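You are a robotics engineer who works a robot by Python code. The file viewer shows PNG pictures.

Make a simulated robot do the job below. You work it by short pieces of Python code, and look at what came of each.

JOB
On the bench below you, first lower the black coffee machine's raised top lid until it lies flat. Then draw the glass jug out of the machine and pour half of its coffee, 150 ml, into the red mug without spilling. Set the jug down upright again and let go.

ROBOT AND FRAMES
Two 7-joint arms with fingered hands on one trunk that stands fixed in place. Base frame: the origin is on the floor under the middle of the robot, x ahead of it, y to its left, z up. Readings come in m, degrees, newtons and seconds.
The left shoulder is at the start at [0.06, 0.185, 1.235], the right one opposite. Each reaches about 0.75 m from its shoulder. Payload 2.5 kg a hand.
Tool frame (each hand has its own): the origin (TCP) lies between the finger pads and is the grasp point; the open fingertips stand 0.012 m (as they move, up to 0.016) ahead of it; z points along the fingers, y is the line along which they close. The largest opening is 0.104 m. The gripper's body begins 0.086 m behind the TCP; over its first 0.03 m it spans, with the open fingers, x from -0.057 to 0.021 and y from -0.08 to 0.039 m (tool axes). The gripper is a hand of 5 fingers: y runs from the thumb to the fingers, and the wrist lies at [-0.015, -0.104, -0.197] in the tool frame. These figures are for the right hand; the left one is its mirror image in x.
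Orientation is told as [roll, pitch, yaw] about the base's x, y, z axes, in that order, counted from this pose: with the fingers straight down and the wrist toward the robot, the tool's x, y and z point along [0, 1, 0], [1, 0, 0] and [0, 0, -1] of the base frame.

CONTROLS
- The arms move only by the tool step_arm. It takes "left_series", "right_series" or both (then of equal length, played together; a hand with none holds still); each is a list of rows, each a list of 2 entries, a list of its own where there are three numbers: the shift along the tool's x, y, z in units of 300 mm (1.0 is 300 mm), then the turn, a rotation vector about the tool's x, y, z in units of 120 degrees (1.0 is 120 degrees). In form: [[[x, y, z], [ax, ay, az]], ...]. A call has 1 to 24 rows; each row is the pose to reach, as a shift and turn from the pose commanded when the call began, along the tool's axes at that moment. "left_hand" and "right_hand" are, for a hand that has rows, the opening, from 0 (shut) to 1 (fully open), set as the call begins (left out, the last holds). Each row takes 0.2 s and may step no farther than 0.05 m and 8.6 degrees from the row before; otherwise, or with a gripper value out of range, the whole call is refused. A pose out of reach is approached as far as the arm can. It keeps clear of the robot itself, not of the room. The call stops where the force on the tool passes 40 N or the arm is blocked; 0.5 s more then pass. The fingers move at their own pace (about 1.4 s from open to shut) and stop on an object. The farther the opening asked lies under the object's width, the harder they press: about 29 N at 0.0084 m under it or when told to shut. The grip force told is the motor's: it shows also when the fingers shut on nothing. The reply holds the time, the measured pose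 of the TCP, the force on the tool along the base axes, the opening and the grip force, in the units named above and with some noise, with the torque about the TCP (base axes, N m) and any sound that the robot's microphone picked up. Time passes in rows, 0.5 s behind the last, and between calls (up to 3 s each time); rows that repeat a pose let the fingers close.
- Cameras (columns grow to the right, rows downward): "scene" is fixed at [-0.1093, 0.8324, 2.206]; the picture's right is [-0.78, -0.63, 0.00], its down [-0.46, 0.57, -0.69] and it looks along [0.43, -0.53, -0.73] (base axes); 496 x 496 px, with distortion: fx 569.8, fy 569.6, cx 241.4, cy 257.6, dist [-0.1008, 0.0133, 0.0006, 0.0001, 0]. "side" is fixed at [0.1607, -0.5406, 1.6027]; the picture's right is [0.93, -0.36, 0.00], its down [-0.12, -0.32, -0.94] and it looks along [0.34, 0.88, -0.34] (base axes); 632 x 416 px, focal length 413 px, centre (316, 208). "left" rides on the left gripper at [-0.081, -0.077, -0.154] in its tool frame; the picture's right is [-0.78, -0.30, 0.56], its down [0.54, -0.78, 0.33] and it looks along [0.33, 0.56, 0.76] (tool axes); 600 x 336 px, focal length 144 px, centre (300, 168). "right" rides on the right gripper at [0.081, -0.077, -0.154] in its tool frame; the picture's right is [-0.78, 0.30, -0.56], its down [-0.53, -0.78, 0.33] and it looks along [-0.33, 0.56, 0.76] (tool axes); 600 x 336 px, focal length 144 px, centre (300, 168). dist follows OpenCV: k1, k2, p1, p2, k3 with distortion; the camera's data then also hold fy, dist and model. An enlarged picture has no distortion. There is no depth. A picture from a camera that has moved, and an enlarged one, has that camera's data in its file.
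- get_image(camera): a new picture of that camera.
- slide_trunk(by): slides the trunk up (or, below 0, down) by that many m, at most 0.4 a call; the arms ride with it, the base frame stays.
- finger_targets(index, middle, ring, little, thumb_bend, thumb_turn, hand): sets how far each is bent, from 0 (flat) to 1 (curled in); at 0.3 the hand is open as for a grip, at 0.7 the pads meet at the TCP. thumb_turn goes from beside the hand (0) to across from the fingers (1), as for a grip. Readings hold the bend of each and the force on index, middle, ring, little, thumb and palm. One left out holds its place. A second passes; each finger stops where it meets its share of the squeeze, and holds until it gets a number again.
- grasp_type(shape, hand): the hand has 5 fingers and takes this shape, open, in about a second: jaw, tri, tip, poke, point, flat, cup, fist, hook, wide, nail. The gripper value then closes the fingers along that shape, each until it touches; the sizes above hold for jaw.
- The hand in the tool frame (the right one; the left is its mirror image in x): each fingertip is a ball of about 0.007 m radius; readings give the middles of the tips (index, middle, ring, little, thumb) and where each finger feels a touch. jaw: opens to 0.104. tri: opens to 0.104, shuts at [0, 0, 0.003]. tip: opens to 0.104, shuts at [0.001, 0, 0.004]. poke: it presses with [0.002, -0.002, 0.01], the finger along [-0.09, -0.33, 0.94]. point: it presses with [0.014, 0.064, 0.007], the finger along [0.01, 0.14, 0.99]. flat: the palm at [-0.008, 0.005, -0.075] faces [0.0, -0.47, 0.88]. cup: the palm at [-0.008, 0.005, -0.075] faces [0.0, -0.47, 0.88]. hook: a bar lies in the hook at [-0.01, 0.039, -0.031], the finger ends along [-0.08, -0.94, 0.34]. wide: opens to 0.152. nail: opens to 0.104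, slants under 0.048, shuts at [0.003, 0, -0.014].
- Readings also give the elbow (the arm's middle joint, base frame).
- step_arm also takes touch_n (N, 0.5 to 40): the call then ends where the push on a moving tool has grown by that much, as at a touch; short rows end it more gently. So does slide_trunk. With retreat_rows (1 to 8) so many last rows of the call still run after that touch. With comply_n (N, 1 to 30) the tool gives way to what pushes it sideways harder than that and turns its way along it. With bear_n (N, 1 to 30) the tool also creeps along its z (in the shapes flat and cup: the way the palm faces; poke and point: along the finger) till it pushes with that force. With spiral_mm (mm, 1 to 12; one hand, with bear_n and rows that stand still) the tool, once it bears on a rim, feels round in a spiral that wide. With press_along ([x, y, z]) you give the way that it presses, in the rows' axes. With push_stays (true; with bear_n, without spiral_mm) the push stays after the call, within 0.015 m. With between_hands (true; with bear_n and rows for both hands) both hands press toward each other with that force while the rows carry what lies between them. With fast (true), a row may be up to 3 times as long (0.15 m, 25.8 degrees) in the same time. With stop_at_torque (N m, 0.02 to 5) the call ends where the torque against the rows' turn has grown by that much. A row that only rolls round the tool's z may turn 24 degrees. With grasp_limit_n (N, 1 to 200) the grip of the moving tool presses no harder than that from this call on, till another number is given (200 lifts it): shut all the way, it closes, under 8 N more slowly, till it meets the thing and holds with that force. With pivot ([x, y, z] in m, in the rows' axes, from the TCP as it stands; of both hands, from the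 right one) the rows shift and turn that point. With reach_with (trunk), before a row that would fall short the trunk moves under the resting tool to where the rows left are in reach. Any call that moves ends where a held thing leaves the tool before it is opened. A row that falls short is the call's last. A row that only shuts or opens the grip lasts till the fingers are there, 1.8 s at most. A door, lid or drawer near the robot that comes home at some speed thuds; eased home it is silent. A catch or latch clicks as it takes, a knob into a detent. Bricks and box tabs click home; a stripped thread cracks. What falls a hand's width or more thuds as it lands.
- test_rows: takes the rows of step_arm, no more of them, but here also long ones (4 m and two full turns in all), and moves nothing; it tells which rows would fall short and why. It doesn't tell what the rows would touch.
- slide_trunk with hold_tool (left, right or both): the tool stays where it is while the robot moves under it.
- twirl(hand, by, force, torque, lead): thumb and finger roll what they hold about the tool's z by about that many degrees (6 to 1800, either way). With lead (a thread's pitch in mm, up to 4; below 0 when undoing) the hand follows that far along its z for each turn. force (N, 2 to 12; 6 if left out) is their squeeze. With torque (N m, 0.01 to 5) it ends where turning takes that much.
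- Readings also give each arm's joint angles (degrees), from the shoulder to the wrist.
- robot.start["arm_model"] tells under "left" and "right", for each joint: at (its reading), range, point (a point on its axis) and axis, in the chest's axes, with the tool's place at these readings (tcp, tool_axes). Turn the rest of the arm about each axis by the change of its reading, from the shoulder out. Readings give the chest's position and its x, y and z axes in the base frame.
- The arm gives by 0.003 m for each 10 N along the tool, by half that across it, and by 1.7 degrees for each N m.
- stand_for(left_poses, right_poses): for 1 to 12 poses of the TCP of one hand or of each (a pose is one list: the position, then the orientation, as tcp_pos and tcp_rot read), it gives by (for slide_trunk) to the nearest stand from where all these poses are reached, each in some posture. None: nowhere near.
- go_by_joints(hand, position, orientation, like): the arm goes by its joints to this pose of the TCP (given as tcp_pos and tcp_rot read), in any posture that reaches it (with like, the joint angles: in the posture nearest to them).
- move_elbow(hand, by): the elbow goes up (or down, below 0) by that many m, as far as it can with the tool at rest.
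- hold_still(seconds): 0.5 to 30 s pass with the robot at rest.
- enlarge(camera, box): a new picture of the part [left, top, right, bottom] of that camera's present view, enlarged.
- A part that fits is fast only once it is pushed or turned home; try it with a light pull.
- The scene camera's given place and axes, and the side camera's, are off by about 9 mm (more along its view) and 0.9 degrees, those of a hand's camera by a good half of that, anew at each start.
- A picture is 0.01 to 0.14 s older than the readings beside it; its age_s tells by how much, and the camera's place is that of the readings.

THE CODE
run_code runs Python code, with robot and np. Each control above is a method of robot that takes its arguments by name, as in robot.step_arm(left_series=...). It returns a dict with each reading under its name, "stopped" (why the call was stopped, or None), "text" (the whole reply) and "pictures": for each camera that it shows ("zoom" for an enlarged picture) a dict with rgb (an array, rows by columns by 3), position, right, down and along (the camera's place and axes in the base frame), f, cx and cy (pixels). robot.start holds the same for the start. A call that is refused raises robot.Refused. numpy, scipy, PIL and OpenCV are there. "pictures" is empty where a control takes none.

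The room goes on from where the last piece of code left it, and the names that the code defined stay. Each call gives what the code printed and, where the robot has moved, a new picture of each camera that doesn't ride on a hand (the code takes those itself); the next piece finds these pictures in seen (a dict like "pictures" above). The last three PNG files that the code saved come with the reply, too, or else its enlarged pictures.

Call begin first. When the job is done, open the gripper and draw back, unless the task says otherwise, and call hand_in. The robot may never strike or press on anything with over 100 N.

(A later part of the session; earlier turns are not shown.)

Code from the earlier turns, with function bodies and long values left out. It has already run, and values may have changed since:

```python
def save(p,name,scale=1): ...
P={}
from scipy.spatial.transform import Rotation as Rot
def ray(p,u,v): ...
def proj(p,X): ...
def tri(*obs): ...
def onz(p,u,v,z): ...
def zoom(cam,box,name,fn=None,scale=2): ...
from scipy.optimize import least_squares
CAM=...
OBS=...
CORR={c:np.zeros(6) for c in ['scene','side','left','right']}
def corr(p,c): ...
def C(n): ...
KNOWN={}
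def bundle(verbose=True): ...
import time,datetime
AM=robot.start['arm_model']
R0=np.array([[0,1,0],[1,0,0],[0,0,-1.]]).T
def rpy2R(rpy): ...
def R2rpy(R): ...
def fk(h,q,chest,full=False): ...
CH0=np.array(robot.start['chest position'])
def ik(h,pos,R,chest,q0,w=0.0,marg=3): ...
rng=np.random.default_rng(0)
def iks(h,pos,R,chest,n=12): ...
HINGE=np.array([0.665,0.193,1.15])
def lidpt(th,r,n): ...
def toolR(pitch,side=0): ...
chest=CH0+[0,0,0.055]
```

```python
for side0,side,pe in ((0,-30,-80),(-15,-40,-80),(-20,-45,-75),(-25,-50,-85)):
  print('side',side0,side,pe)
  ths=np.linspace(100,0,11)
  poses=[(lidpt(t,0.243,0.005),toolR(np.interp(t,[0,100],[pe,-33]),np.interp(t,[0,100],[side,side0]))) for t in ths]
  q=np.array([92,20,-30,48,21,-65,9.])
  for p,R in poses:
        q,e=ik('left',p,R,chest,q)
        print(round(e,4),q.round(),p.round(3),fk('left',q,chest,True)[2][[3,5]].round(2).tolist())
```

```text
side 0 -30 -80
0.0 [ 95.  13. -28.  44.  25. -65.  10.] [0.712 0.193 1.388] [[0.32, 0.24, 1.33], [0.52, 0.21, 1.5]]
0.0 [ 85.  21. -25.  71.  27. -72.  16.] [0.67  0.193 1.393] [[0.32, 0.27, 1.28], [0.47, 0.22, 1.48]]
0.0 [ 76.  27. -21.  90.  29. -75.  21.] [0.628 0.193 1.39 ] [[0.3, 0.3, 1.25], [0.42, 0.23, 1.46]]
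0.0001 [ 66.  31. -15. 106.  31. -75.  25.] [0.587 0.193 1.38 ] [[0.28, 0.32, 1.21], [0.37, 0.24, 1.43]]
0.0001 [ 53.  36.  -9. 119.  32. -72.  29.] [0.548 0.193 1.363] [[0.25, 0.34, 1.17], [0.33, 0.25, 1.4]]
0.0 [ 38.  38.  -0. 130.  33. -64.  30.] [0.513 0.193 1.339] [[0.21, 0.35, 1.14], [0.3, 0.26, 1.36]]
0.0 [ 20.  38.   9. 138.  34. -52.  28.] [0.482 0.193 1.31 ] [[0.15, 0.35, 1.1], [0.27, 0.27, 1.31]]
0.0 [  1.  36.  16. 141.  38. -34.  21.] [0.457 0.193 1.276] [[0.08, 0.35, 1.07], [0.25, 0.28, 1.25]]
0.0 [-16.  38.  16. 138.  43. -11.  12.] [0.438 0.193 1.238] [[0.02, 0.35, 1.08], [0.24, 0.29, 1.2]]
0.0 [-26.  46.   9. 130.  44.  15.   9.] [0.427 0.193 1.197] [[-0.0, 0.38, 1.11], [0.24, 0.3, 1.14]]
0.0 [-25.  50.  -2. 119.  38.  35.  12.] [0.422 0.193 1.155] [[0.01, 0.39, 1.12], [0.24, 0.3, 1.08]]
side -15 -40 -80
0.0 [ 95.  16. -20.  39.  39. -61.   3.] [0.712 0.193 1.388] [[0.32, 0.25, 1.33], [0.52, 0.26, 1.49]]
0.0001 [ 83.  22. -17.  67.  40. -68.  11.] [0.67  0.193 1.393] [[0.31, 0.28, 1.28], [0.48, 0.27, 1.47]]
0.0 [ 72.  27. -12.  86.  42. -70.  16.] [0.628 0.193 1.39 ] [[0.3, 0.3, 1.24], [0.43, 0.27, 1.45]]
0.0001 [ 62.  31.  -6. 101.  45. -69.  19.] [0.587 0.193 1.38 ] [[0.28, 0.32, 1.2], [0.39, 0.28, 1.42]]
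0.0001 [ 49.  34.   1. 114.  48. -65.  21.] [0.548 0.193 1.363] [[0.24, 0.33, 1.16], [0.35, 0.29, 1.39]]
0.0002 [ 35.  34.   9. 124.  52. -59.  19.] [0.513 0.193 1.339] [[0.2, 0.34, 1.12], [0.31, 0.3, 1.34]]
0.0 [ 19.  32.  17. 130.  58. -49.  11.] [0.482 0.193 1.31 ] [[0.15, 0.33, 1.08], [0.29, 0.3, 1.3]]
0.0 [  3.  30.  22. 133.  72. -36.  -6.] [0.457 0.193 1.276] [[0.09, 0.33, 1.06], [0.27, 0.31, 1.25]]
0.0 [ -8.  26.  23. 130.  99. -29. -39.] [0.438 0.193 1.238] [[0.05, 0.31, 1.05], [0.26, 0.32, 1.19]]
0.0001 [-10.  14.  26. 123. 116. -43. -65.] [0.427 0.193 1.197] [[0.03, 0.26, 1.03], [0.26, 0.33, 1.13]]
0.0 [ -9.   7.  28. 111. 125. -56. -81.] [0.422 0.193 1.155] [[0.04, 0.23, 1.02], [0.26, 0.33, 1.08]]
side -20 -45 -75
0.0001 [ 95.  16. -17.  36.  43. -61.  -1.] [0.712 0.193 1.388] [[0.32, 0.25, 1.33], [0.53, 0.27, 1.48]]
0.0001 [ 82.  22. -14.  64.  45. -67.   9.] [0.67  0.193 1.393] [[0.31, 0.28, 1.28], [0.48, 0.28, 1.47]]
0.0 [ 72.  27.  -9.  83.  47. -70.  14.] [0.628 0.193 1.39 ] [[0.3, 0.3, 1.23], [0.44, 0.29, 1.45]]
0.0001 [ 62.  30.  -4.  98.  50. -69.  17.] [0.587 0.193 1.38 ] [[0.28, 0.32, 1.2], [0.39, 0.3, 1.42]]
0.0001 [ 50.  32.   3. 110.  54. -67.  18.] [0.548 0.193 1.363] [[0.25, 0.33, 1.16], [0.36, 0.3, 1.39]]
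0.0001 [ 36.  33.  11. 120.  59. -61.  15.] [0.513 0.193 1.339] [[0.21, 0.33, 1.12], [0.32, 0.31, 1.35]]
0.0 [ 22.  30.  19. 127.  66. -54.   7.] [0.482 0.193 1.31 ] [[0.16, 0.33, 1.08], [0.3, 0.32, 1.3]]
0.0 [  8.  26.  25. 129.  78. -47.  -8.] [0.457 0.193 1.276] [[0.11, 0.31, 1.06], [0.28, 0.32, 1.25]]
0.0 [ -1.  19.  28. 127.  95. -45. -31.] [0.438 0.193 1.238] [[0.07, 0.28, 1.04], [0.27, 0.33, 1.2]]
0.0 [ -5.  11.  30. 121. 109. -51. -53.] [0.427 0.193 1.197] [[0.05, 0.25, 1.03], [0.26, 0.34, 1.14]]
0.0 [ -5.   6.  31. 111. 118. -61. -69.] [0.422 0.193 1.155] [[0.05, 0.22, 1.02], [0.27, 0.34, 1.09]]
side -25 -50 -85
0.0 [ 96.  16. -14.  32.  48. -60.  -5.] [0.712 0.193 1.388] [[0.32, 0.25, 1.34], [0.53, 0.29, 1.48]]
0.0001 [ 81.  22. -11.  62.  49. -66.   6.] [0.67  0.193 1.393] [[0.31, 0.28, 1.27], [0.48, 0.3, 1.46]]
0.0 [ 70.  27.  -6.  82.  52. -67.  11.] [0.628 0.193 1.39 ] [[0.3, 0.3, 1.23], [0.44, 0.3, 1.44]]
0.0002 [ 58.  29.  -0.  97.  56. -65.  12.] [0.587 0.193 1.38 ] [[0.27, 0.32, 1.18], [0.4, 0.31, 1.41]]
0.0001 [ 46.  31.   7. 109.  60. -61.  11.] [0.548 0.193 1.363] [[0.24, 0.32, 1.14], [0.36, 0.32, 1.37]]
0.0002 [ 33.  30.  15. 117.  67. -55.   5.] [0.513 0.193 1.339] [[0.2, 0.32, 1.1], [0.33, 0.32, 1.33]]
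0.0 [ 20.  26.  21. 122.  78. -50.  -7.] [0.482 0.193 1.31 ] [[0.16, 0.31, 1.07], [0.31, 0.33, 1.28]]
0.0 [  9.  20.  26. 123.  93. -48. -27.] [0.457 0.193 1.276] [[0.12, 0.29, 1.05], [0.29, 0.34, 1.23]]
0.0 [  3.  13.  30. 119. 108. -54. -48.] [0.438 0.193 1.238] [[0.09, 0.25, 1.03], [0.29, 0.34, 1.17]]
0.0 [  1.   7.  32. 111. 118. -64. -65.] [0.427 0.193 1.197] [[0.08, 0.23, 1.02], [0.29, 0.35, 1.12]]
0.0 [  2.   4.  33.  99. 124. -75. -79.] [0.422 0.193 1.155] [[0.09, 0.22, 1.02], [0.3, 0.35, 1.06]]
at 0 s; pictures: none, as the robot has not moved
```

```python
S={}
def upd(r):
    global S
    S=r
    if r.get('stopped'): print('STOPPED:',r['stopped'])
    return r
def pose(h,r=None):
    r=r or S
    return np.array(r[h+'_tcp_pos'],float),rpy2R(r[h+'_tcp_rot'])
def show(h):
    print(h,'pos',S[h+'_tcp_pos'],'rot',S[h+'_tcp_rot'],'F',S[h+'_wrist_force'],'T',S[h+'_ft_torque'],'w',S[h+'_grip_width'],'ff',S[h+'_finger forces'],'q',S[h+'_joint angles'],'elb',S[h+'_elbow'])
def mkrows(p0,R0_,poses):
    return [[list(map(float,R0_.T@(p-p0)/0.3)),list(map(float,Rot.from_matrix(R0_.T@R).as_rotvec()/np.radians(120)))] for p,R in poses]
def interp(p0,Ra,p1,Rb,dl=0.03,da=6,ease=False):
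    rv=Rot.from_matrix(Ra.T@Rb).as_rotvec()
    n=max(1,int(np.ceil(max(np.linalg.norm(p1-p0)/dl,np.degrees(np.linalg.norm(rv))/da)*(1.5 if ease else 1))))
    ts=np.arange(1,n+1)/n
    if ease: ts=3*ts**2-2*ts**3
    return [(p0+(p1-p0)*t,Ra@Rot.from_rotvec(rv*t).as_matrix()) for t in ts]
def play(h,poses,start=None,**kw):
    p0,Ra=start or pose(h)
    for i in range(0,len(poses),24):
        ch=poses[i:i+24]
        r=upd(robot.step_arm(**{h+'_series':mkrows(p0,Ra,ch)},**kw))
        if r.get('stopped'): return r
        p0,Ra=ch[-1]
    return r
def go(h,p=None,R=None,dl=0.03,da=6,ease=False,**kw):
    p0,Ra=pose(h)
    p=p0 if p is None else np.array(p,float);R=Ra if R is None else R
    return play(h,interp(p0,Ra,p,R,dl,da,ease),**kw)
r=upd(robot.slide_trunk(by=0.055));print(r['text'])
chest=np.array(S['chest position'])
tp=np.array([0.42,0.30,1.52]);tR=toolR(-45,0)
q,e=ik('left',tp,tR,chest,[76,27,-21,90,29,-75,21]);print(q,e)
r=upd(robot.go_by_joints(hand='left',position=list(tp),orientation=list(map(float,R2rpy(tR))),like=list(map(float,q))));show('left');print(S['chest position'])
```

```text
clock: 1.3
left_tcp_pos: [0.3129, 0.2961, 1.5341]
left_tcp_rot: [-0.1, 0.1, 0.0]
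left_wrist_force: [-0.6, -0.7, 1.1]
left_ft_torque: [0.03, -0.02, 0.0]
left_grip_width: 0.1036
left_finger_force: 0.0
left_shape: jaw
left_bend: [0.3, 0.3, 0.3, 0.3, 0.3, 0.97]
left_finger forces: [0.0, 0.0, 0.0, 0.0, 0.0, 0.0]
left_fingertips: [[-0.0056, 0.0575, 0.0028], [0.0107, 0.0591, 0.0039], [0.0276, 0.0597, -0.0004], [0.0431, 0.0566, -0.0188], [-0.0007, -0.0589, 0.0023]]
left_joint angles: [2.4, 145.6, 41.3, 55.5, 130.9, -106.6, 7.7]
left_elbow: [0.0647, 0.327, 1.521]
right_tcp_pos: [0.3235, -0.0183, 1.5615]
right_tcp_rot: [0.0, 0.2, 0.0]
right_wrist_force: [-0.9, -0.5, -0.1]
right_ft_torque: [0.0, 0.0, 0.04]
right_grip_width: 0.1034
right_finger_force: 0.1
right_shape: jaw
right_bend: [0.3, 0.3, 0.3, 0.3, 0.3, 0.97]
right_finger forces: [0.0, 0.0, 0.0, 0.1, 0.1, 0.0]
right_fingertips: [[0.0062, 0.0579, 0.0028], [-0.0109, 0.0591, 0.0035], [-0.0287, 0.0595, -0.0006], [-0.0429, 0.0569, -0.0189], [0.0, -0.0585, 0.002]]
right_joint angles: [165.3, -2.7, -103.9, 30.0, -56.7, 115.3, -144.4]
right_elbow: [0.1334, -0.1539, 1.5478]
trunk travel left (down, up): [-0.845, 0.005]
chest position: [0.0023, 0.0025, 1.2898]
chest axes: [[1.0, 0.0, -0.0019], [0.0, 1.0, -0.0015], [0.0019, 0.0015, 1.0]]
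[  98.7307   44.281    -8.4649  104.2334   48.6936 -110.528    17.0717] 0.00017132306243701517
left pos [0.421, 0.299, 1.5199] rot [0.1, -44.9, -0.1] F [0.2, -0.4, 0.5] T [-0.04, 0.02, 0.02] w 0.1038 ff [0.0, 0.0, 0.1, 0.0, 0.0, 0.1] q [29.7, 143.9, 1.3, 104.5, 126.8, -28.1, 20.3] elb [-0.0309, 0.3419, 1.4901]
[0.0022, 0.003, 1.2901]
at 4 s; pictures: scene, side
```

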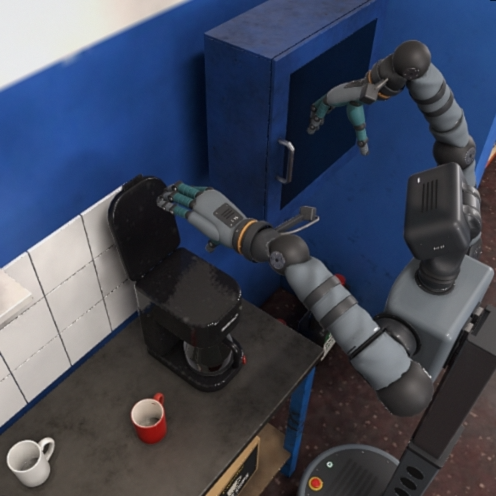

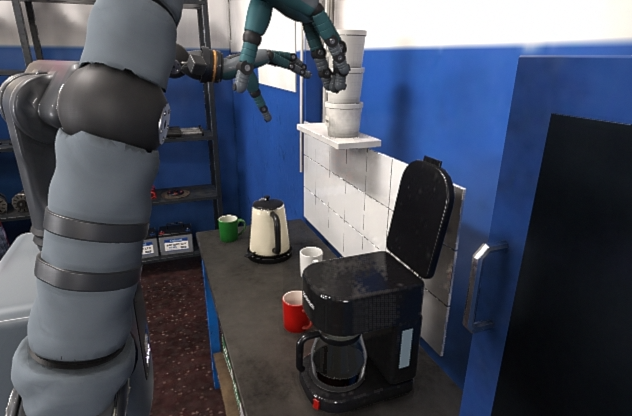

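```python
tp=np.array([0.50,0.28,1.46]);tR=toolR(-70,0)
q,e=ik('left',tp,tR,chest,[60,40,-15,110,29,-65,21]);print(q,e)
r=upd(robot.go_by_joints(hand='left',position=list(tp),orientation=list(map(float,R2rpy(tR))),like=list(map(float,q))));show('left');print(S['chest position'])
def grab(cam,name,fn=None,scale=2):
    p=robot.get_image(camera=cam)['pictures'][cam];P[name]=p;CAM[name]=cam
    if fn: save(p,fn,scale)
    return p
grab('left','l2','a.png')
```

```text
[ 53.2549  48.6809   0.6075 124.1469  30.3744 -63.7207  27.7347] 6.338734397071049e-06
left pos [0.4999, 0.2797, 1.4606] rot [-0.3, -69.7, 0.3] F [-0.4, 0.1, -0.1] T [-0.01, 0.02, -0.02] w 0.1038 ff [0.0, 0.1, 0.0, 0.0, 0.1, 0.1] q [11.6, 121.2, 6.2, 124.7, 2.9, -37.5, 118.7] elb [0.0528, 0.4143, 1.4313]
[0.0028, 0.0021, 1.2901]
at 8 s; pictures: scene, side, a.png
```

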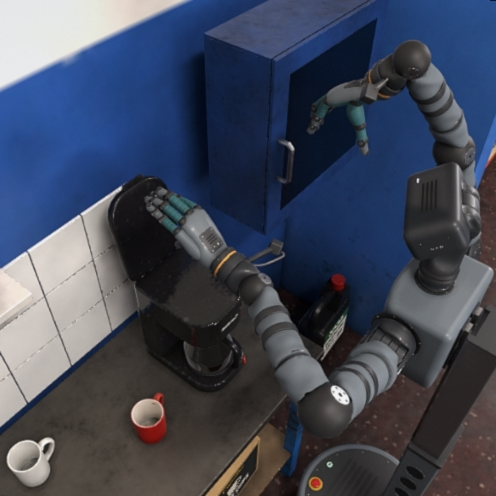

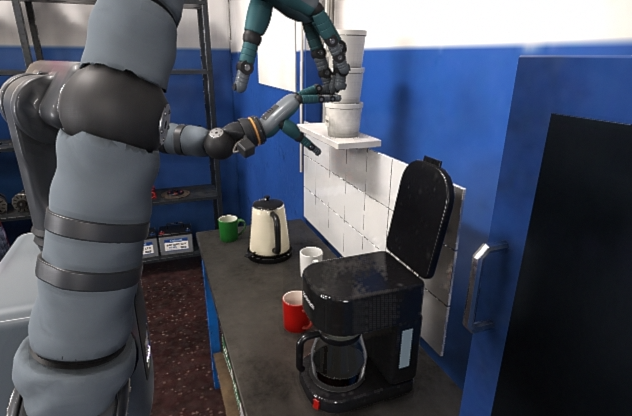

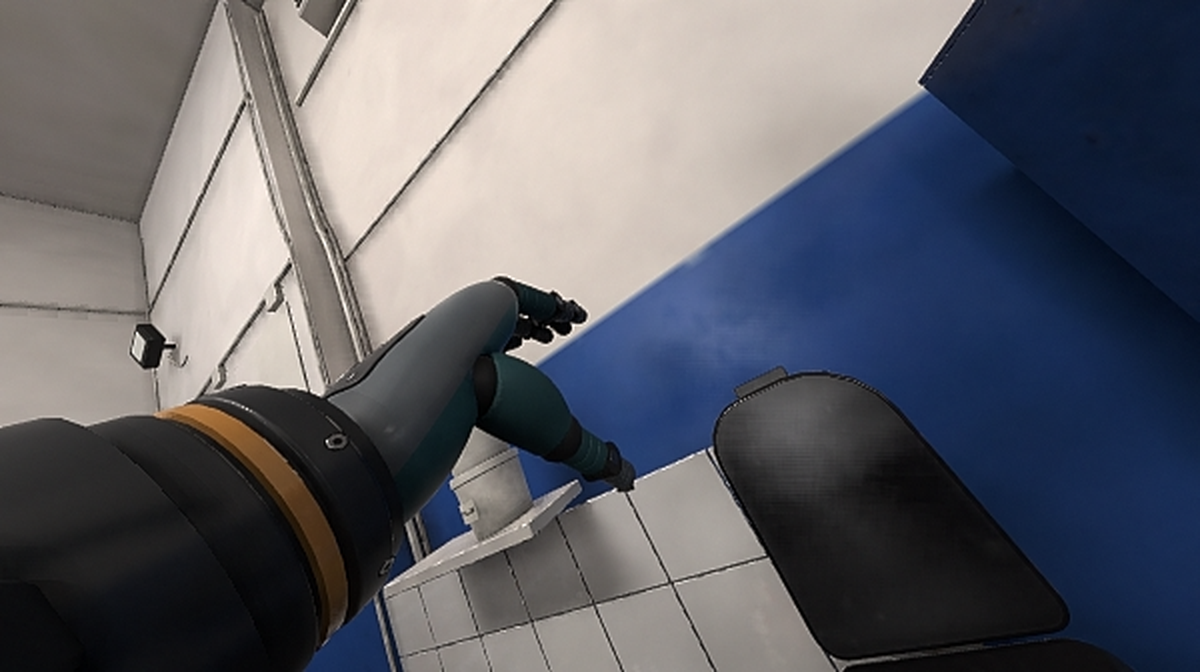

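```python
r=upd(robot.move_elbow(hand='left',by=-0.22));show('left')
go('left',[0.62,0.20,1.43],toolR(-45,0),ease=True);show('left');print(S['chest position'])
ST={}
def zoom(cam,box,name,fn=None,scale=2):
    r=robot.enlarge(camera=cam,box=[int(round(b)) for b in box]); p=r['pictures']['zoom']; P[name]=p;CAM[name]=cam;ST[name]=dict(S)
    if fn: save(p,fn,scale)
    return p
def zat(cam,X,half,name,fn=None,scale=2):
    p=robot.get_image(camera=cam)['pictures'][cam];H,W=p['rgb'].shape[:2]
    u,v=proj(corr(p,CORR[cam]),X);hw=half*W/H if W>H else half
    u=np.clip(u,hw,W-hw);v=np.clip(v,half,H-half)
    return zoom(cam,[u-hw,v-half,u+hw,v+half],name,fn,scale)
zat('left',[0.68,0.19,1.41],62,'l3','a.png')
zat('side',[0.66,0.19,1.41],55,'sd3','b.png')
zat('scene',[0.66,0.19,1.41],55,'sc4','c.png')
print(S['left_fingertips'])
```

```text
left pos [0.4998, 0.2798, 1.4611] rot [-0.1, -69.6, 0.2] F [-0.3, 0.4, 0.0] T [0.01, -0.02, 0.0] w 0.1038 ff [0.0, 0.0, 0.0, 0.1, 0.0, 0.0] q [-61.7, 97.8, 95.4, 124.8, 24.0, -45.5, 71.8] elb [0.1092, 0.4531, 1.3205]
left pos [0.6212, 0.1988, 1.43] rot [0.0, -45.1, -0.2] F [0.1, 0.8, 0.2] T [0.0, 0.0, -0.03] w 0.1038 ff [0.0, 0.1, 0.0, 0.1, 0.1, 0.0] q [-48.5, 133.7, 74.9, 89.6, 53.8, -48.9, 61.0] elb [0.2117, 0.3694, 1.417]
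[0.0044, 0.0026, 1.2898]
[[-0.0056, 0.0575, 0.0028], [0.0107, 0.0591, 0.0039], [0.0276, 0.0597, -0.0004], [0.0431, 0.0566, -0.0188], [-0.0007, -0.0589, 0.0023]]
at 12 s; pictures: scene, side, a.png, b.png, c.png
```

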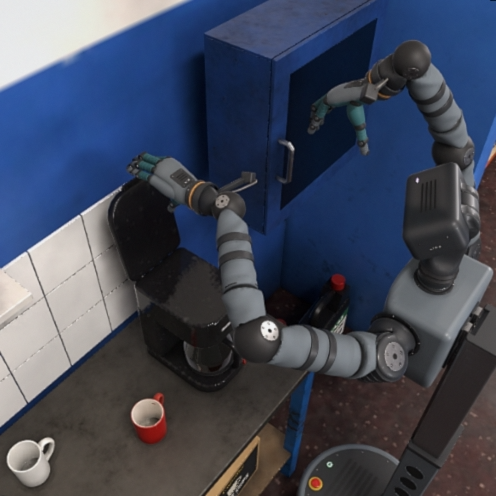

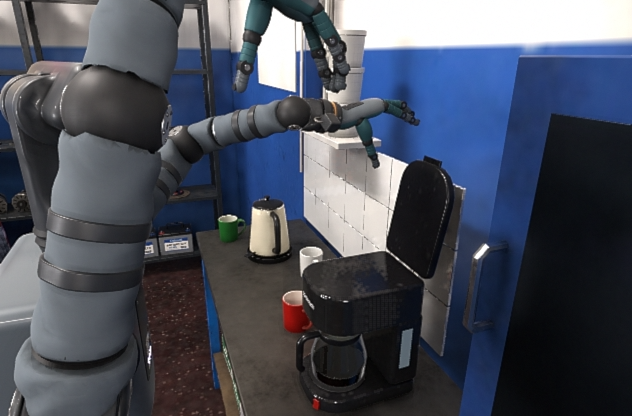

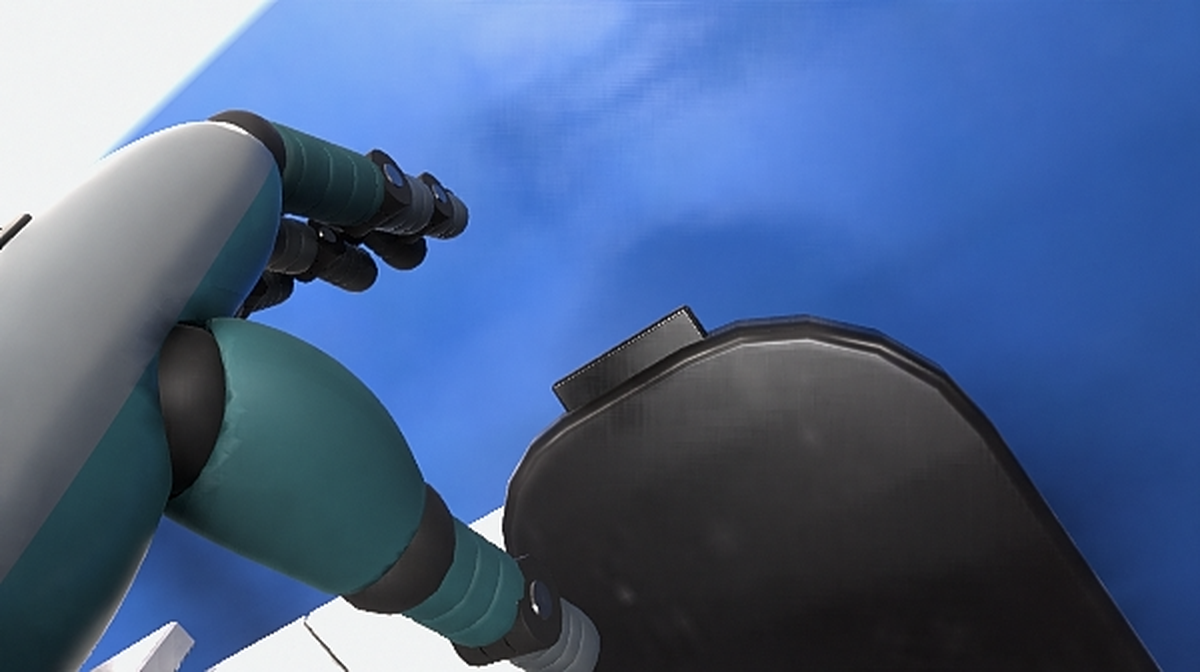

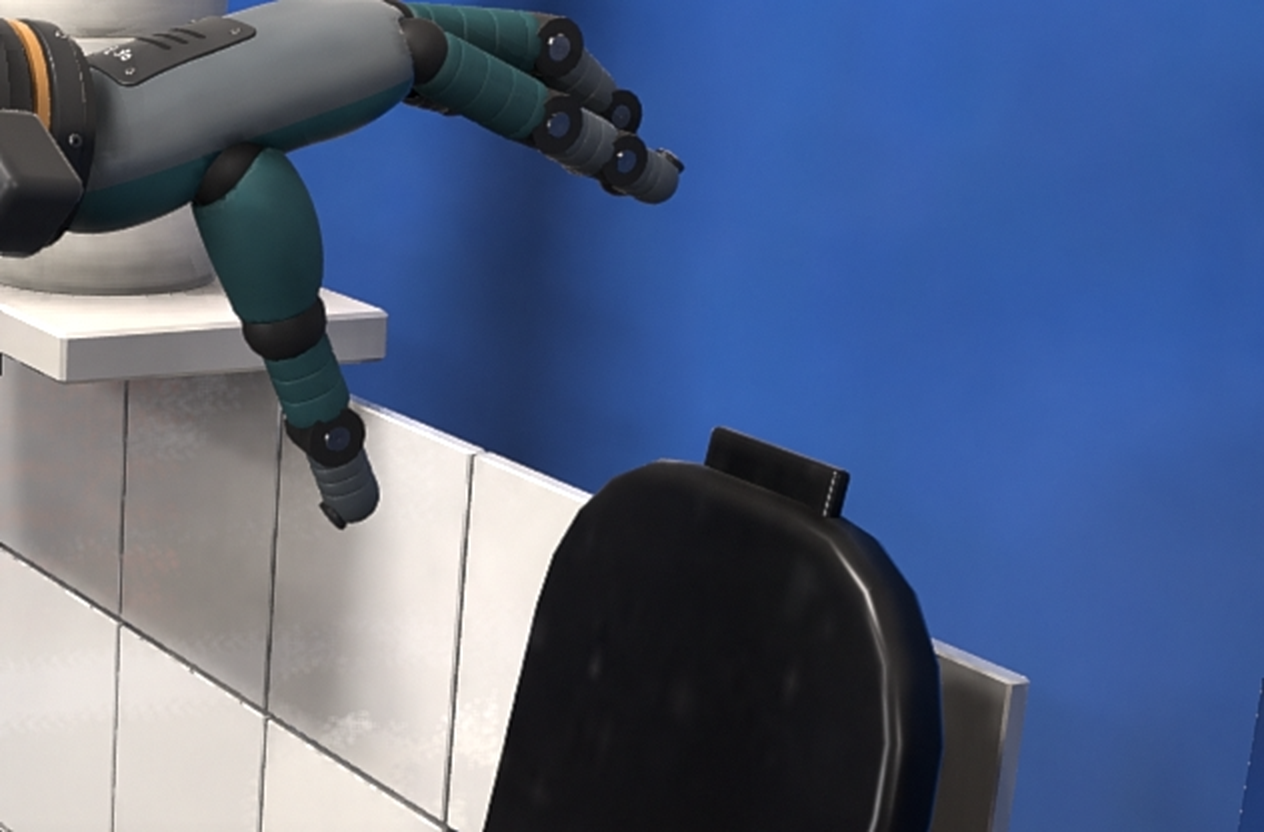

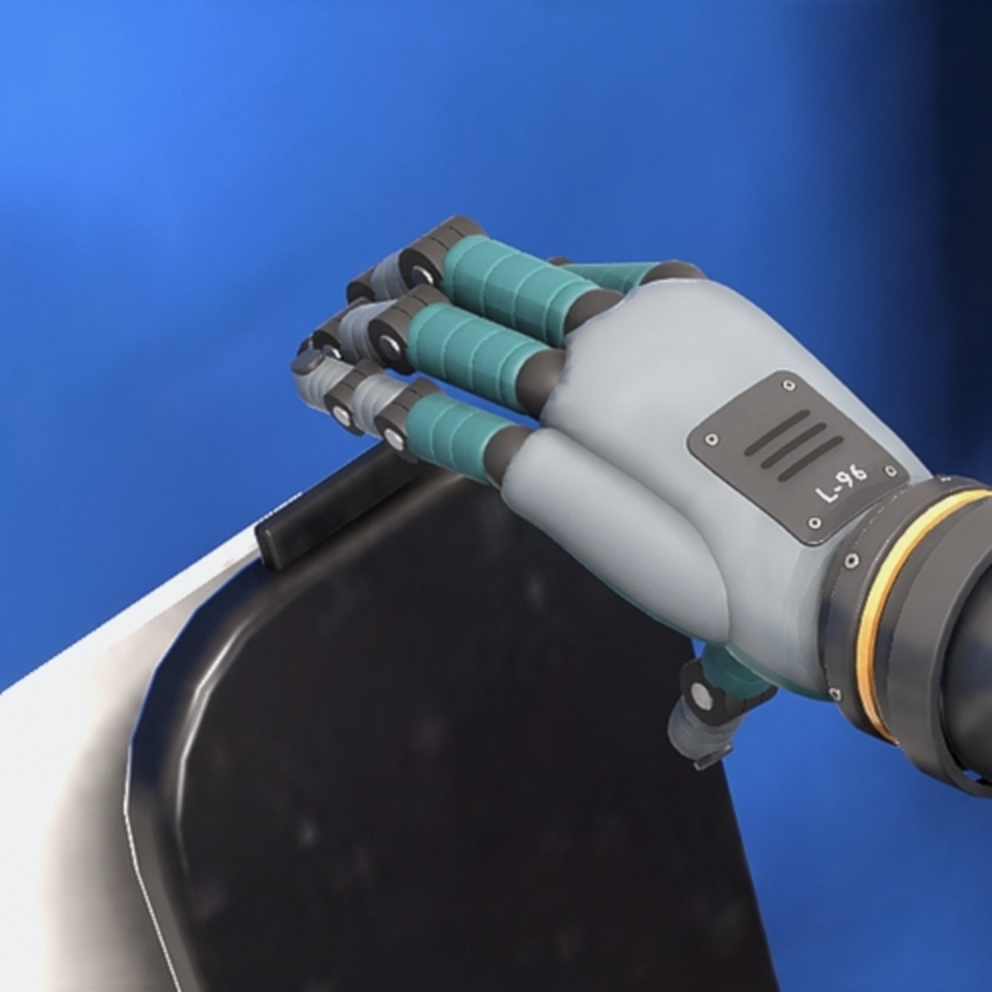

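```python
def tips(h,r=None):
    r=r or S;p,R=pose(h,r);return p+np.array(r[h+'_fingertips'])@R.T
T=tips('left')
KNOWN.update({'i1':T[0],'m1':T[1],'r1_':T[2],'li1':T[3],'t1':T[4]})
OBS['i1']=[('sd3',655/2,181/2),('l3',447/2,214/2)]
OBS['m1']=[('l3',403/2,248/2)];OBS['r1_']=[('l3',355/2,270/2)]
OBS['li1']=[('sc4',318/2,380/2)];OBS['t1']=[('sd3',353/2,495/2),('sc4',699/2,731/2)]
OBS['tabL']=[('sc4',262/2,526/2),('sd3',716/2,428/2),('l1',388/2,108/2),('r1',759/2,67/2),('l3',554/2,387/2),('l2',734/2,391/2)]
OBS['tabR']=[('sc2',307/2,60/2),('sd3',840/2,471/2),('l1',449/2,49/2),('r1',821/2,125/2),('l3',685/2,307/2),('l2',782/2,367/2)]
OBS['cab']=OBS['cab'][:2]
PT=bundle()
```

```text
scene [-0.0923 -1.4565 16.3093] [ 0.3061  0.6465 -0.075 ]
side [ 2.0589  3.1846 15.8366] [-0.3592  0.0274 -0.5813]
left [ 5.6105 -0.3993 -4.7983] [-0.4756  0.15   -0.3941]
right [ 1.4897  0.3836 11.9053] [-0.0167  0.5138  0.0417]
tabL [0.7107 0.2173 1.3924] [('sc4', 1.0), ('sd3', 0.6), ('l1', 2.3), ('r1', 0.2), ('l3', 0.4), ('l2', 2.7)]
tabR [0.7109 0.1608 1.3924] [('sc2', 0.6), ('sd3', 0.1), ('l1', 0.7), ('r1', 0.3), ('l3', 0.3), ('l2', 0.7)]
sw [0.4274 0.1299 0.8728] [('sc1', 0.3), ('sd1', 0.3), ('r1', 2.2), ('l1', 1.0)]
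h [0.4299 0.1582 1.1003] [('sc1', 1.3), ('sd1', 0.7), ('r1', 1.8), ('l1', 2.1)]
G [0.4286 0.2185 1.1032] [('sc1', 1.2), ('sd2', 0.9), ('r1', 1.9), ('l1', 2.3)]
benchFR [ 0.2815 -0.0514  0.848 ] [('l1', 0.1), ('scF', 0.1), ('r0', 0.4)]
benchBR [ 0.758  -0.044   0.8714] [('l1', 0.4), ('r1', 0.6)]
hlow [0.4132 0.188  0.9245] [('sc1', 0.6), ('sd1', 0.6)]
hcorner [0.4144 0.1866 1.0066] [('sc1', 1.0), ('sd1', 1.0)]
mugR [0.4835 0.4362 0.9497] [('sc0', 0.3), ('r1', 1.1), ('l1', 2.2)]
mugW [0.6256 0.6982 0.9485] [('scF', 1.0), ('r1', 0.3), ('sd2', 0.3)]
hingeL [0.6618 0.2576 1.1493] [('sc2', 1.1), ('sd2', 1.1), ('l1', 2.6), ('r1', 1.5)]
hingeR [0.6637 0.1147 1.1482] [('sc2', 1.3), ('sd2', 1.2), ('l1', 3.1), ('r1', 1.1)]
cab [ 0.7736 -0.1381  1.0613] [('sc2', 0.2), ('l1', 0.6)]
i1 [0.6638 0.1931 1.4688] [('sd3', 0.8), ('l3', 1.0)]
m1 [0.6657 0.2093 1.4691] [('l3', 1.3)]
r1_ [0.6632 0.2263 1.4726] [('l3', 0.5)]
li1 [0.648  0.2418 1.4834] [('sc4', 0.3)]
t1 [0.5813 0.1982 1.3867] [('sd3', 0.6), ('sc4', 1.2)]
at 12 s; pictures: none, as the robot has not moved
```

```python
HINGE=np.array([0.663,0.188,1.149])
print(np.hypot(0.711-0.663,1.392-1.149),np.degrees(np.arctan2(1.392-1.149,0.663-0.711)))
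def test(h,poses):
    p0,Ra=pose(h);r=robot.test_rows(**{h+'_series':mkrows(p0,Ra,poses)});print(r['text']);return r
ths=np.linspace(100,0,11)
pit=lambda t:np.interp(t,[0,30,70,100],[-80,-55,-32,-30])
sid=lambda t:np.interp(t,[0,60,100],[-30,-10,0])
poses=[(np.array([0.70,0.189,1.42]),toolR(-38))]+[(lidpt(t,0.238,0.0),toolR(pit(t),sid(t))) for t in ths]
test('left',poses)
chest=np.array(S['chest position'])
for q in (np.array(S['left_joint angles']),np.array([92,20,-30,48,21,-65,9.])):
  for p,R in poses:
        q,e=ik('left',p,R,chest,q)
        print(round(e,4),q.round(),p.round(3),fk('left',q,chest,True)[2][[3,5]].round(2).tolist())
```

```text
0.24769537742961603 101.17383824181472
left hand would fall short: row 1, 2 (row 1: joint 2 at its end (1 is at the shoulder); short by 0.018 m and 2.0 degrees; another posture of the arm reaches the last pose; with reach_with the robot looks for a place from which the rows are in reach)
left fingertips at the last pose, as now bent (base frame): [[0.435, 0.182, 1.205], [0.444, 0.197, 1.204], [0.449, 0.213, 1.205], [0.44, 0.236, 1.203], [0.417, 0.188, 1.089]]
0.0224 [-63. 144.  88.  66.  60. -44.  43.] [0.7   0.189 1.42 ] [[0.27, 0.33, 1.39], [0.48, 0.22, 1.49]]
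0.0314 [-63. 144.  83.  65.  67. -45.  41.] [0.704 0.188 1.383] [[0.27, 0.33, 1.39], [0.49, 0.22, 1.48]]
0.003 [-63. 144.  90.  67.  68. -54.  39.] [0.663 0.188 1.387] [[0.27, 0.33, 1.4], [0.47, 0.21, 1.5]]
0.0 [-61. 136.  90.  82.  67. -57.  46.] [0.622 0.188 1.383] [[0.24, 0.36, 1.39], [0.43, 0.22, 1.5]]
0.0 [-61. 127.  91.  96.  65. -58.  52.] [0.582 0.188 1.373] [[0.22, 0.39, 1.38], [0.39, 0.23, 1.48]]
0.0 [-63. 117.  91. 113.  56. -55.  63.] [0.544 0.188 1.355] [[0.19, 0.42, 1.36], [0.34, 0.24, 1.44]]
0.0 [-63. 106.  86. 127.  43. -49.  74.] [0.51  0.188 1.331] [[0.15, 0.44, 1.33], [0.3, 0.25, 1.4]]
0.0 [-63.  96.  76. 137.  23. -42.  88.] [0.481 0.188 1.302] [[0.11, 0.45, 1.31], [0.27, 0.26, 1.34]]
0.0063 [-63.  88.  62. 141.  -8. -33. 107.] [0.457 0.188 1.268] [[0.07, 0.46, 1.29], [0.26, 0.28, 1.29]]
0.0015 [-63.  85.  41. 141. -56. -38. 138.] [0.439 0.188 1.23 ] [[0.06, 0.46, 1.27], [0.24, 0.28, 1.21]]
0.0001 [-63.  96.  20. 132. -84. -62. 157.] [0.429 0.188 1.19 ] [[0.1, 0.45, 1.29], [0.23, 0.29, 1.14]]
0.03 [-63. 119.   1. 122. -87. -92. 161.] [0.425 0.188 1.149] [[0.19, 0.42, 1.33], [0.25, 0.32, 1.11]]
0.0 [ 94.  15. -28.  53.  24. -66.  13.] [0.7   0.189 1.42 ] [[0.32, 0.25, 1.33], [0.5, 0.2, 1.51]]
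0.0001 [ 96.  13. -28.  45.  26. -68.  11.] [0.704 0.188 1.383] [[0.32, 0.24, 1.34], [0.52, 0.2, 1.5]]
0.0 [ 89.  19. -26.  65.  28. -79.  15.] [0.663 0.188 1.387] [[0.32, 0.26, 1.3], [0.47, 0.21, 1.5]]
0.0001 [ 83.  23. -22.  82.  31. -86.  20.] [0.622 0.188 1.383] [[0.31, 0.29, 1.28], [0.43, 0.22, 1.5]]
0.0 [ 77.  27. -19.  96.  34. -92.  24.] [0.582 0.188 1.373] [[0.3, 0.3, 1.25], [0.39, 0.23, 1.48]]
0.0 [ 65.  32. -13. 113.  35. -91.  28.] [0.544 0.188 1.355] [[0.28, 0.32, 1.21], [0.34, 0.24, 1.44]]
0.0 [ 50.  35.  -4. 127.  37. -85.  31.] [0.51  0.188 1.331] [[0.25, 0.34, 1.17], [0.3, 0.25, 1.4]]
0.0 [ 32.  36.   6. 137.  38. -74.  30.] [0.481 0.188 1.302] [[0.19, 0.35, 1.12], [0.27, 0.26, 1.34]]
0.0064 [ 11.  34.  15. 141.  42. -55.  22.] [0.457 0.188 1.268] [[0.12, 0.34, 1.08], [0.26, 0.28, 1.29]]
0.0016 [-10.  29.  19. 141.  50. -29.   5.] [0.439 0.188 1.23 ] [[0.04, 0.32, 1.06], [0.24, 0.28, 1.21]]
0.0 [-27.  48.   8. 132.  62.  12.  -7.] [0.429 0.188 1.19 ] [[-0.0, 0.39, 1.12], [0.23, 0.29, 1.14]]
0.0 [-22.  56. -11. 118.  48.  40.   2.] [0.425 0.188 1.149] [[0.02, 0.41, 1.14], [0.25, 0.3, 1.07]]
at 12 s; pictures: scene, side
```

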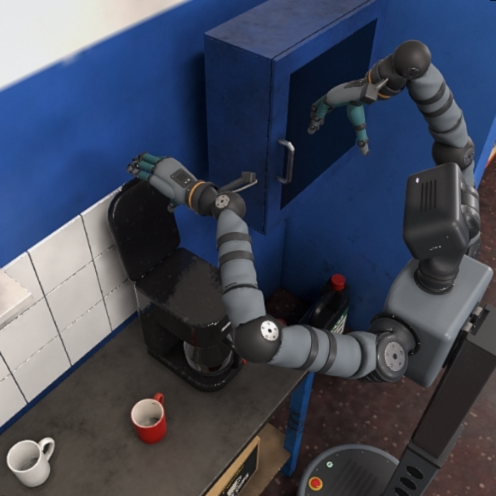

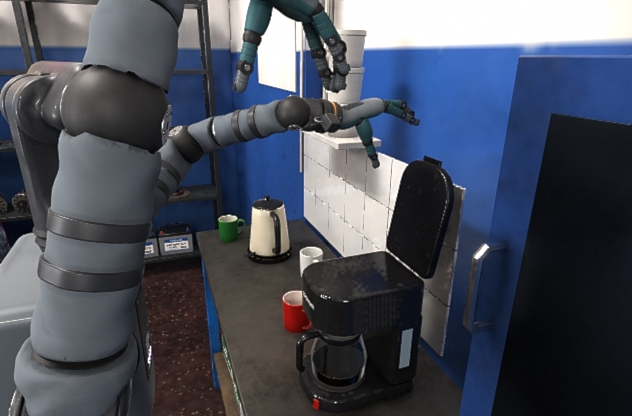

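```python
go('left',[0.44,0.36,1.44],toolR(-85,0),ease=True);show('left')
chest=np.array(S['chest position'])
q0=np.array(S['left_joint angles'])
for tp,tR in (([0.44,0.40,1.34],toolR(-90,0)),([0.46,0.40,1.38],toolR(-100,0))):
    tp=np.array(tp)
    for seed in ([10,50,0,120,0,-20,30],[0,75,10,120,0,-20,70]):
        q,e=ik('left',tp,tR,chest,seed);print(q.round(),e)
        print(np.array([fk('left',q0+(q-q0)*t,chest)[0] for t in np.linspace(0,1,6)]).round(2).tolist())
```

```text
left pos [0.4381, 0.3591, 1.4396] rot [-0.2, -85.0, 0.2] F [1.2, 0.0, 0.0] T [0.0, 0.02, 0.02] w 0.1038 ff [0.0, 0.0, 0.1, 0.0, 0.0, 0.0] q [-41.5, 70.7, 68.1, 129.5, -12.5, -21.5, 94.4] elb [0.018, 0.4469, 1.2307]
[-16.  43.  41. 120.  12.   5.  45.] 1.6596191740592545e-06
[[0.44, 0.36, 1.44], [0.43, 0.38, 1.42], [0.43, 0.4, 1.39], [0.43, 0.4, 1.37], [0.44, 0.41, 1.35], [0.44, 0.4, 1.34]]
[-14.  42.  41. 120.  -9.   5.  64.] 0.00012584031433167264
[[0.44, 0.36, 1.44], [0.43, 0.38, 1.42], [0.43, 0.4, 1.4], [0.43, 0.41, 1.38], [0.43, 0.41, 1.36], [0.44, 0.4, 1.34]]
[  1.  41.  32. 113.   8.  10.  42.] 7.94010725304837e-05
[[0.44, 0.36, 1.44], [0.43, 0.39, 1.42], [0.43, 0.41, 1.41], [0.44, 0.42, 1.39], [0.45, 0.41, 1.38], [0.46, 0.4, 1.38]]
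[  4.  38.  33. 113. -15.  10.  64.] 2.1801463615641833e-06
[[0.44, 0.36, 1.44], [0.43, 0.39, 1.43], [0.43, 0.42, 1.42], [0.43, 0.43, 1.4], [0.44, 0.42, 1.39], [0.46, 0.4, 1.38]]
at 15 s; pictures: scene, side
```

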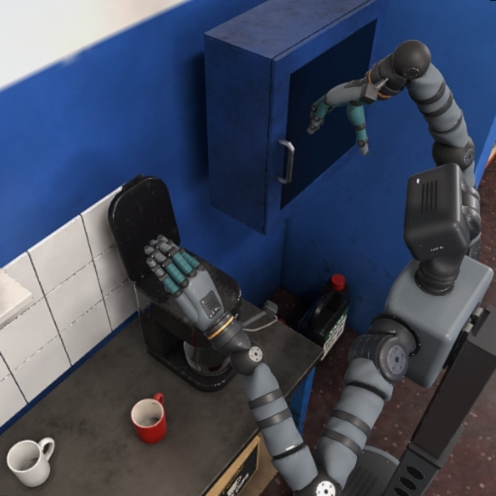

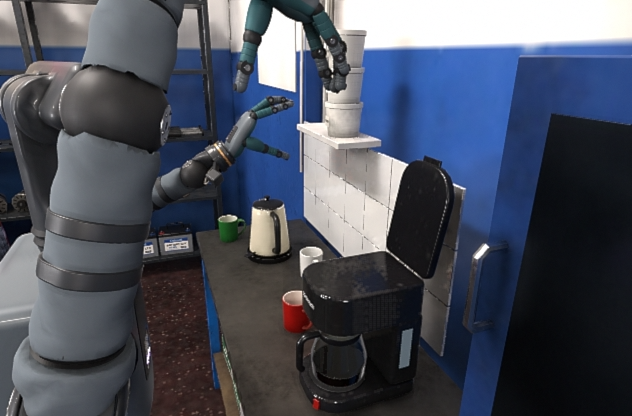

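```python
r=upd(robot.move_elbow(hand='left',by=-0.10));show('left')
go('left',[0.62,0.20,1.43],toolR(-45,0),ease=True);show('left');print(S['chest position'])
pit=lambda t:np.interp(t,[0,30,70,100],[-85,-62,-34,-30])
sid=lambda t:np.interp(t,[0,30,60,100],[-35,-30,-12,0])
poses=[(np.array([0.70,0.189,1.42]),toolR(-38))]+[(lidpt(t,0.238,0.0),toolR(pit(t),sid(t))) for t in ths]
r=test('left',poses)
```

```text
left pos [0.4399, 0.36, 1.4376] rot [-0.3, -85.1, 0.4] F [0.1, -0.3, 0.0] T [0.01, 0.01, -0.04] w 0.1038 ff [0.0, 0.0, 0.0, 0.0, 0.0, 0.0] q [9.3, 50.8, 39.1, 129.4, 42.1, -31.2, 20.8] elb [0.1011, 0.3997, 1.1361]
left pos [0.6188, 0.2003, 1.4311] rot [0.1, -45.2, 0.2] F [-0.1, -0.2, 0.1] T [0.01, 0.0, 0.03] w 0.1038 ff [0.0, 0.1, 0.1, 0.1, 0.2, 0.1] q [85.5, 31.3, -31.4, 89.8, 28.8, -76.9, 27.0] elb [0.2953, 0.3144, 1.2881]
[0.0057, 0.0016, 1.2898]
every row is in reach
left fingertips at the last pose, as now bent (base frame): [[0.429, 0.183, 1.207], [0.44, 0.196, 1.208], [0.446, 0.212, 1.208], [0.439, 0.236, 1.206], [0.422, 0.188, 1.091]]
at 20 s; pictures: scene, side
```

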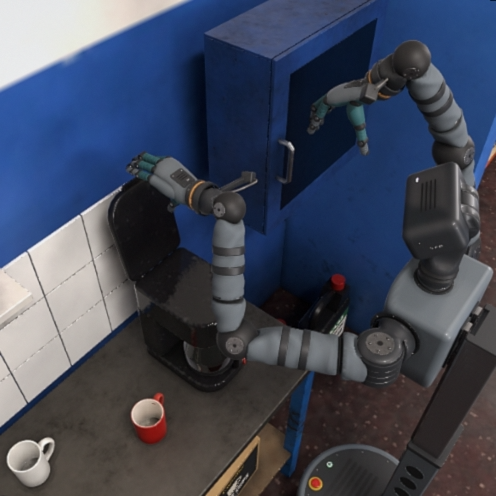

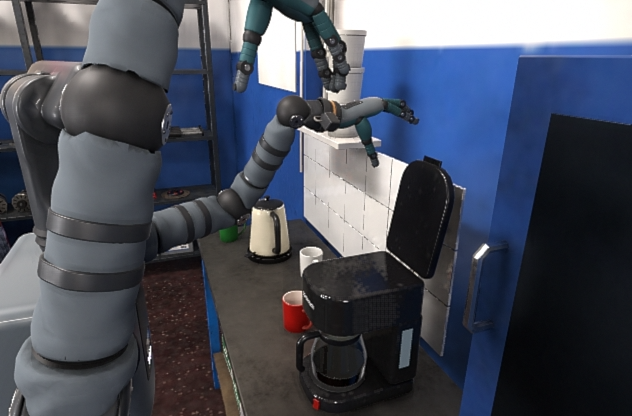

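```python
HOLD=[[[0,0,0],[0,0,0]]]
def grip(h,w,n=3,**kw):
    return upd(robot.step_arm(**{h+'_series':HOLD*n,h+'_hand':float(w)},**kw))
upd(robot.grasp_type(shape='tri',hand='left'))
for w in (0.15,0.25,0.38):
    grip('left',w);print(w,S['left_grip_width'],S['left_bend'],S['left_fingertips'])
go('left',[0.70,0.189,1.425],toolR(-38,0),ease=True);show('left');print(tips('left'))
zat('left',[0.70,0.19,1.40],45,'l4','a.png')
zat('side',[0.69,0.19,1.41],40,'sd4','b.png')
```

```text
0.15 0.0153 [0.63, 0.64, 0.95, 0.96, 0.64, 1.0] [[-0.0089, 0.0149, 0.0041], [0.0091, 0.0156, 0.0038], [0.0254, -0.0061, -0.055], [0.0361, -0.0081, -0.0626], [0.0006, -0.0161, 0.0029]]
0.25 0.0251 [0.59, 0.6, 0.95, 0.96, 0.6, 1.0] [[-0.0089, 0.0197, 0.0044], [0.009, 0.0197, 0.0038], [0.0254, -0.0061, -0.055], [0.0367, -0.0082, -0.062], [0.0004, -0.0213, 0.0032]]
0.38 0.0383 [0.54, 0.55, 0.95, 0.96, 0.55, 1.0] [[-0.0093, 0.0269, 0.0039], [0.0089, 0.0275, 0.0044], [0.0254, -0.0061, -0.055], [0.0367, -0.0082, -0.062], [0.0002, -0.028, 0.0024]]
left pos [0.7008, 0.1915, 1.426] rot [-0.4, -37.9, -0.2] F [-0.2, 1.0, 0.1] T [-0.02, -0.04, 0.01] w 0.0383 ff [0.0, 0.1, 0.0, 0.0, 0.1, 0.0] q [97.3, 17.7, -34.8, 52.3, 29.8, -65.0, 15.6] elb [0.316, 0.2569, 1.3398]
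[[0.7243 0.1821 1.4395]
 [0.7253 0.2003 1.4394]
 [0.6624 0.2174 1.4655]
 [0.6565 0.2288 1.4697]
 [0.6802 0.1918 1.4069]]
at 28 s; pictures: scene, side, a.png, b.png
```

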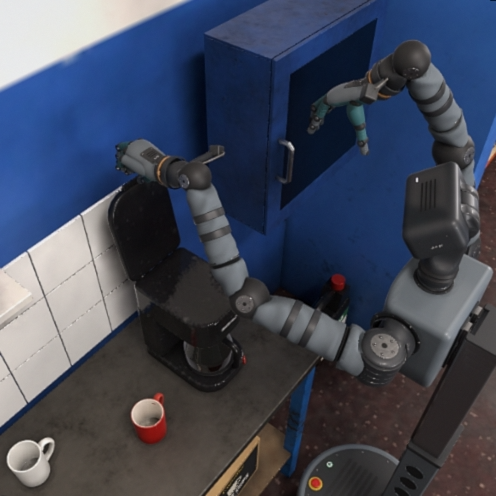

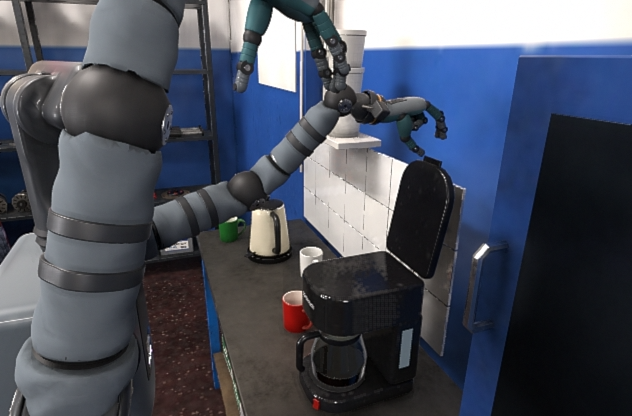

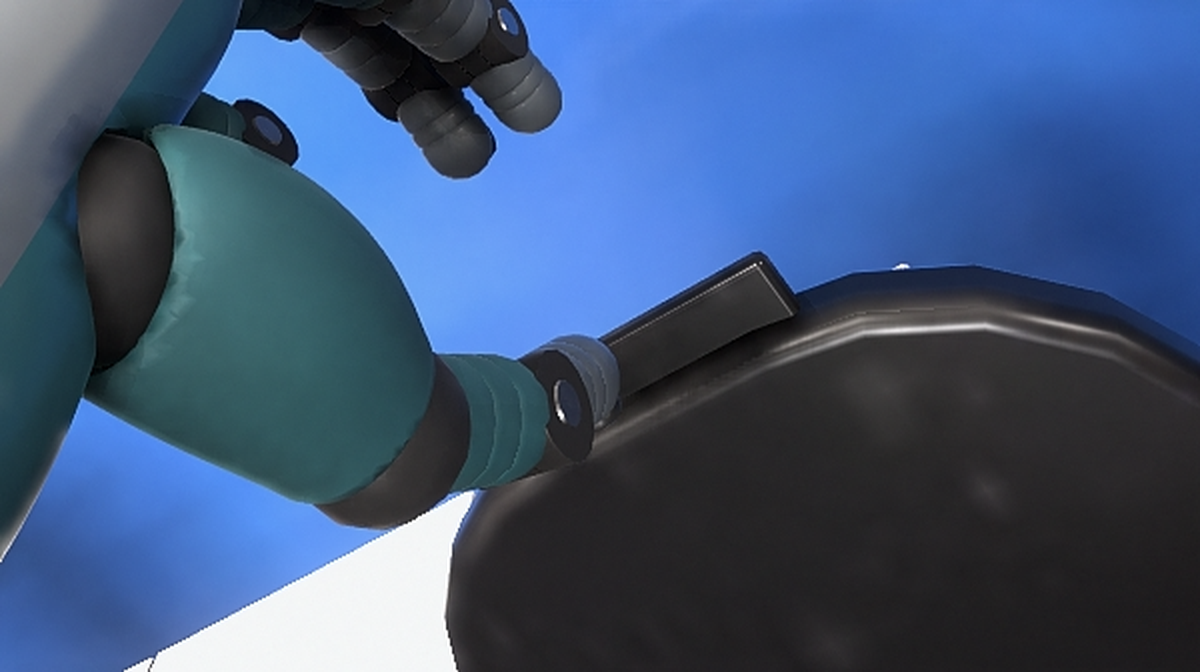

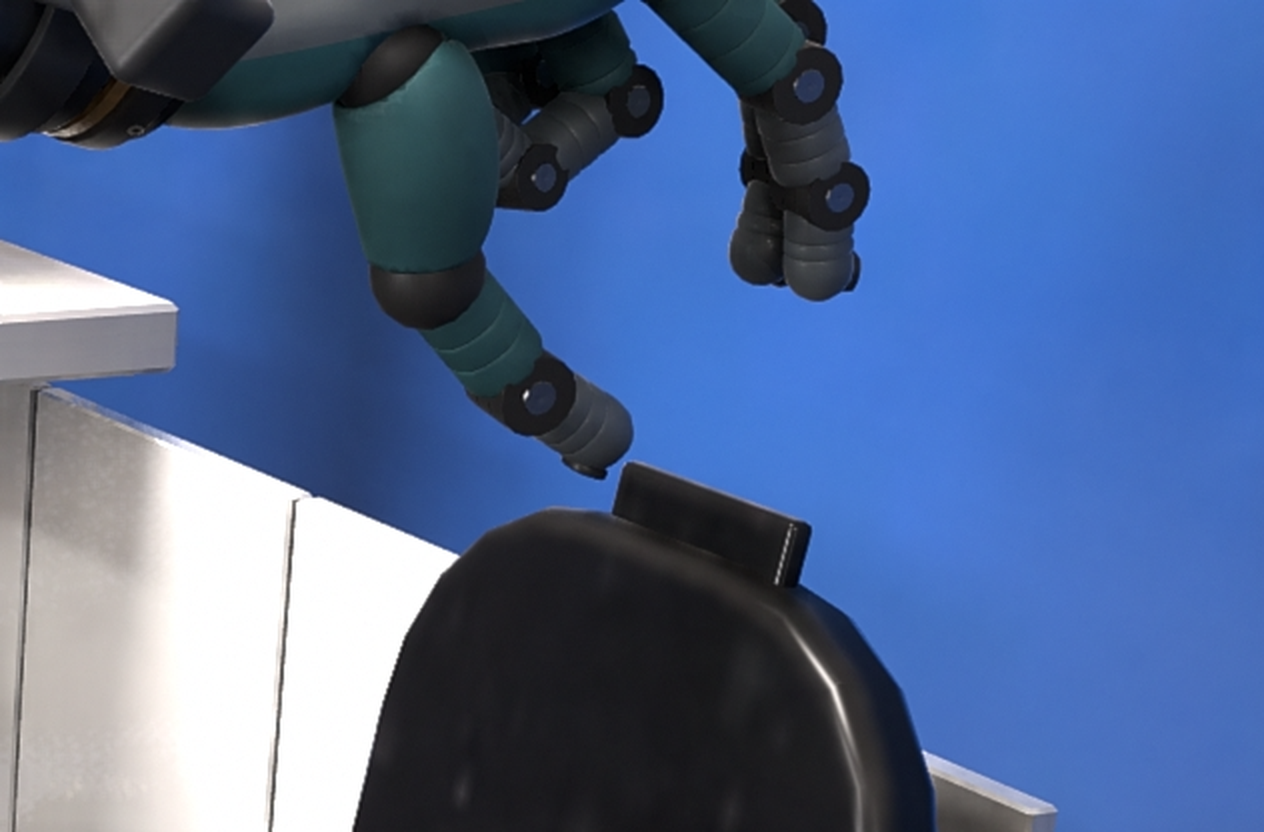

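```python
go('left',[0.706,0.188,1.405],toolR(-31,0),ease=True);show('left')
go('left',[0.706,0.188,1.370],toolR(-30,0),dl=0.005,touch_n=3);show('left');print(tips('left'))
zat('left',[0.70,0.19,1.38],45,'l4','a.png')
zat('side',[0.69,0.19,1.38],40,'sd4','b.png')
zat('scene',[0.70,0.19,1.38],45,'sc5','c.png')
```

```text
left pos [0.7049, 0.1855, 1.4052] rot [0.4, -30.8, -0.1] F [-0.7, 0.1, 0.0] T [0.03, 0.03, 0.01] w 0.0383 ff [0.0, 0.0, 0.0, 0.0, 0.0, 0.0] q [101.4, 13.5, -35.7, 40.9, 31.1, -66.7, 12.1] elb [0.3155, 0.2362, 1.3588]
left pos [0.706, 0.1884, 1.3687] rot [-0.1, -30.3, 0.3] F [-0.1, 0.0, -0.5] T [0.01, -0.02, 0.0] w 0.0383 ff [0.0, 0.0, 0.0, 0.1, 0.0, 0.0] q [94.3, 16.6, -35.4, 49.7, 30.3, -67.2, 15.2] elb [0.3192, 0.2478, 1.324]
[[0.7312 0.1792 1.3789]
 [0.7319 0.1974 1.3788]
 [0.6729 0.2137 1.4131]
 [0.6675 0.225  1.418 ]
 [0.683  0.1885 1.3525]]
at 31 s; pictures: scene, side, a.png, b.png, c.png
```

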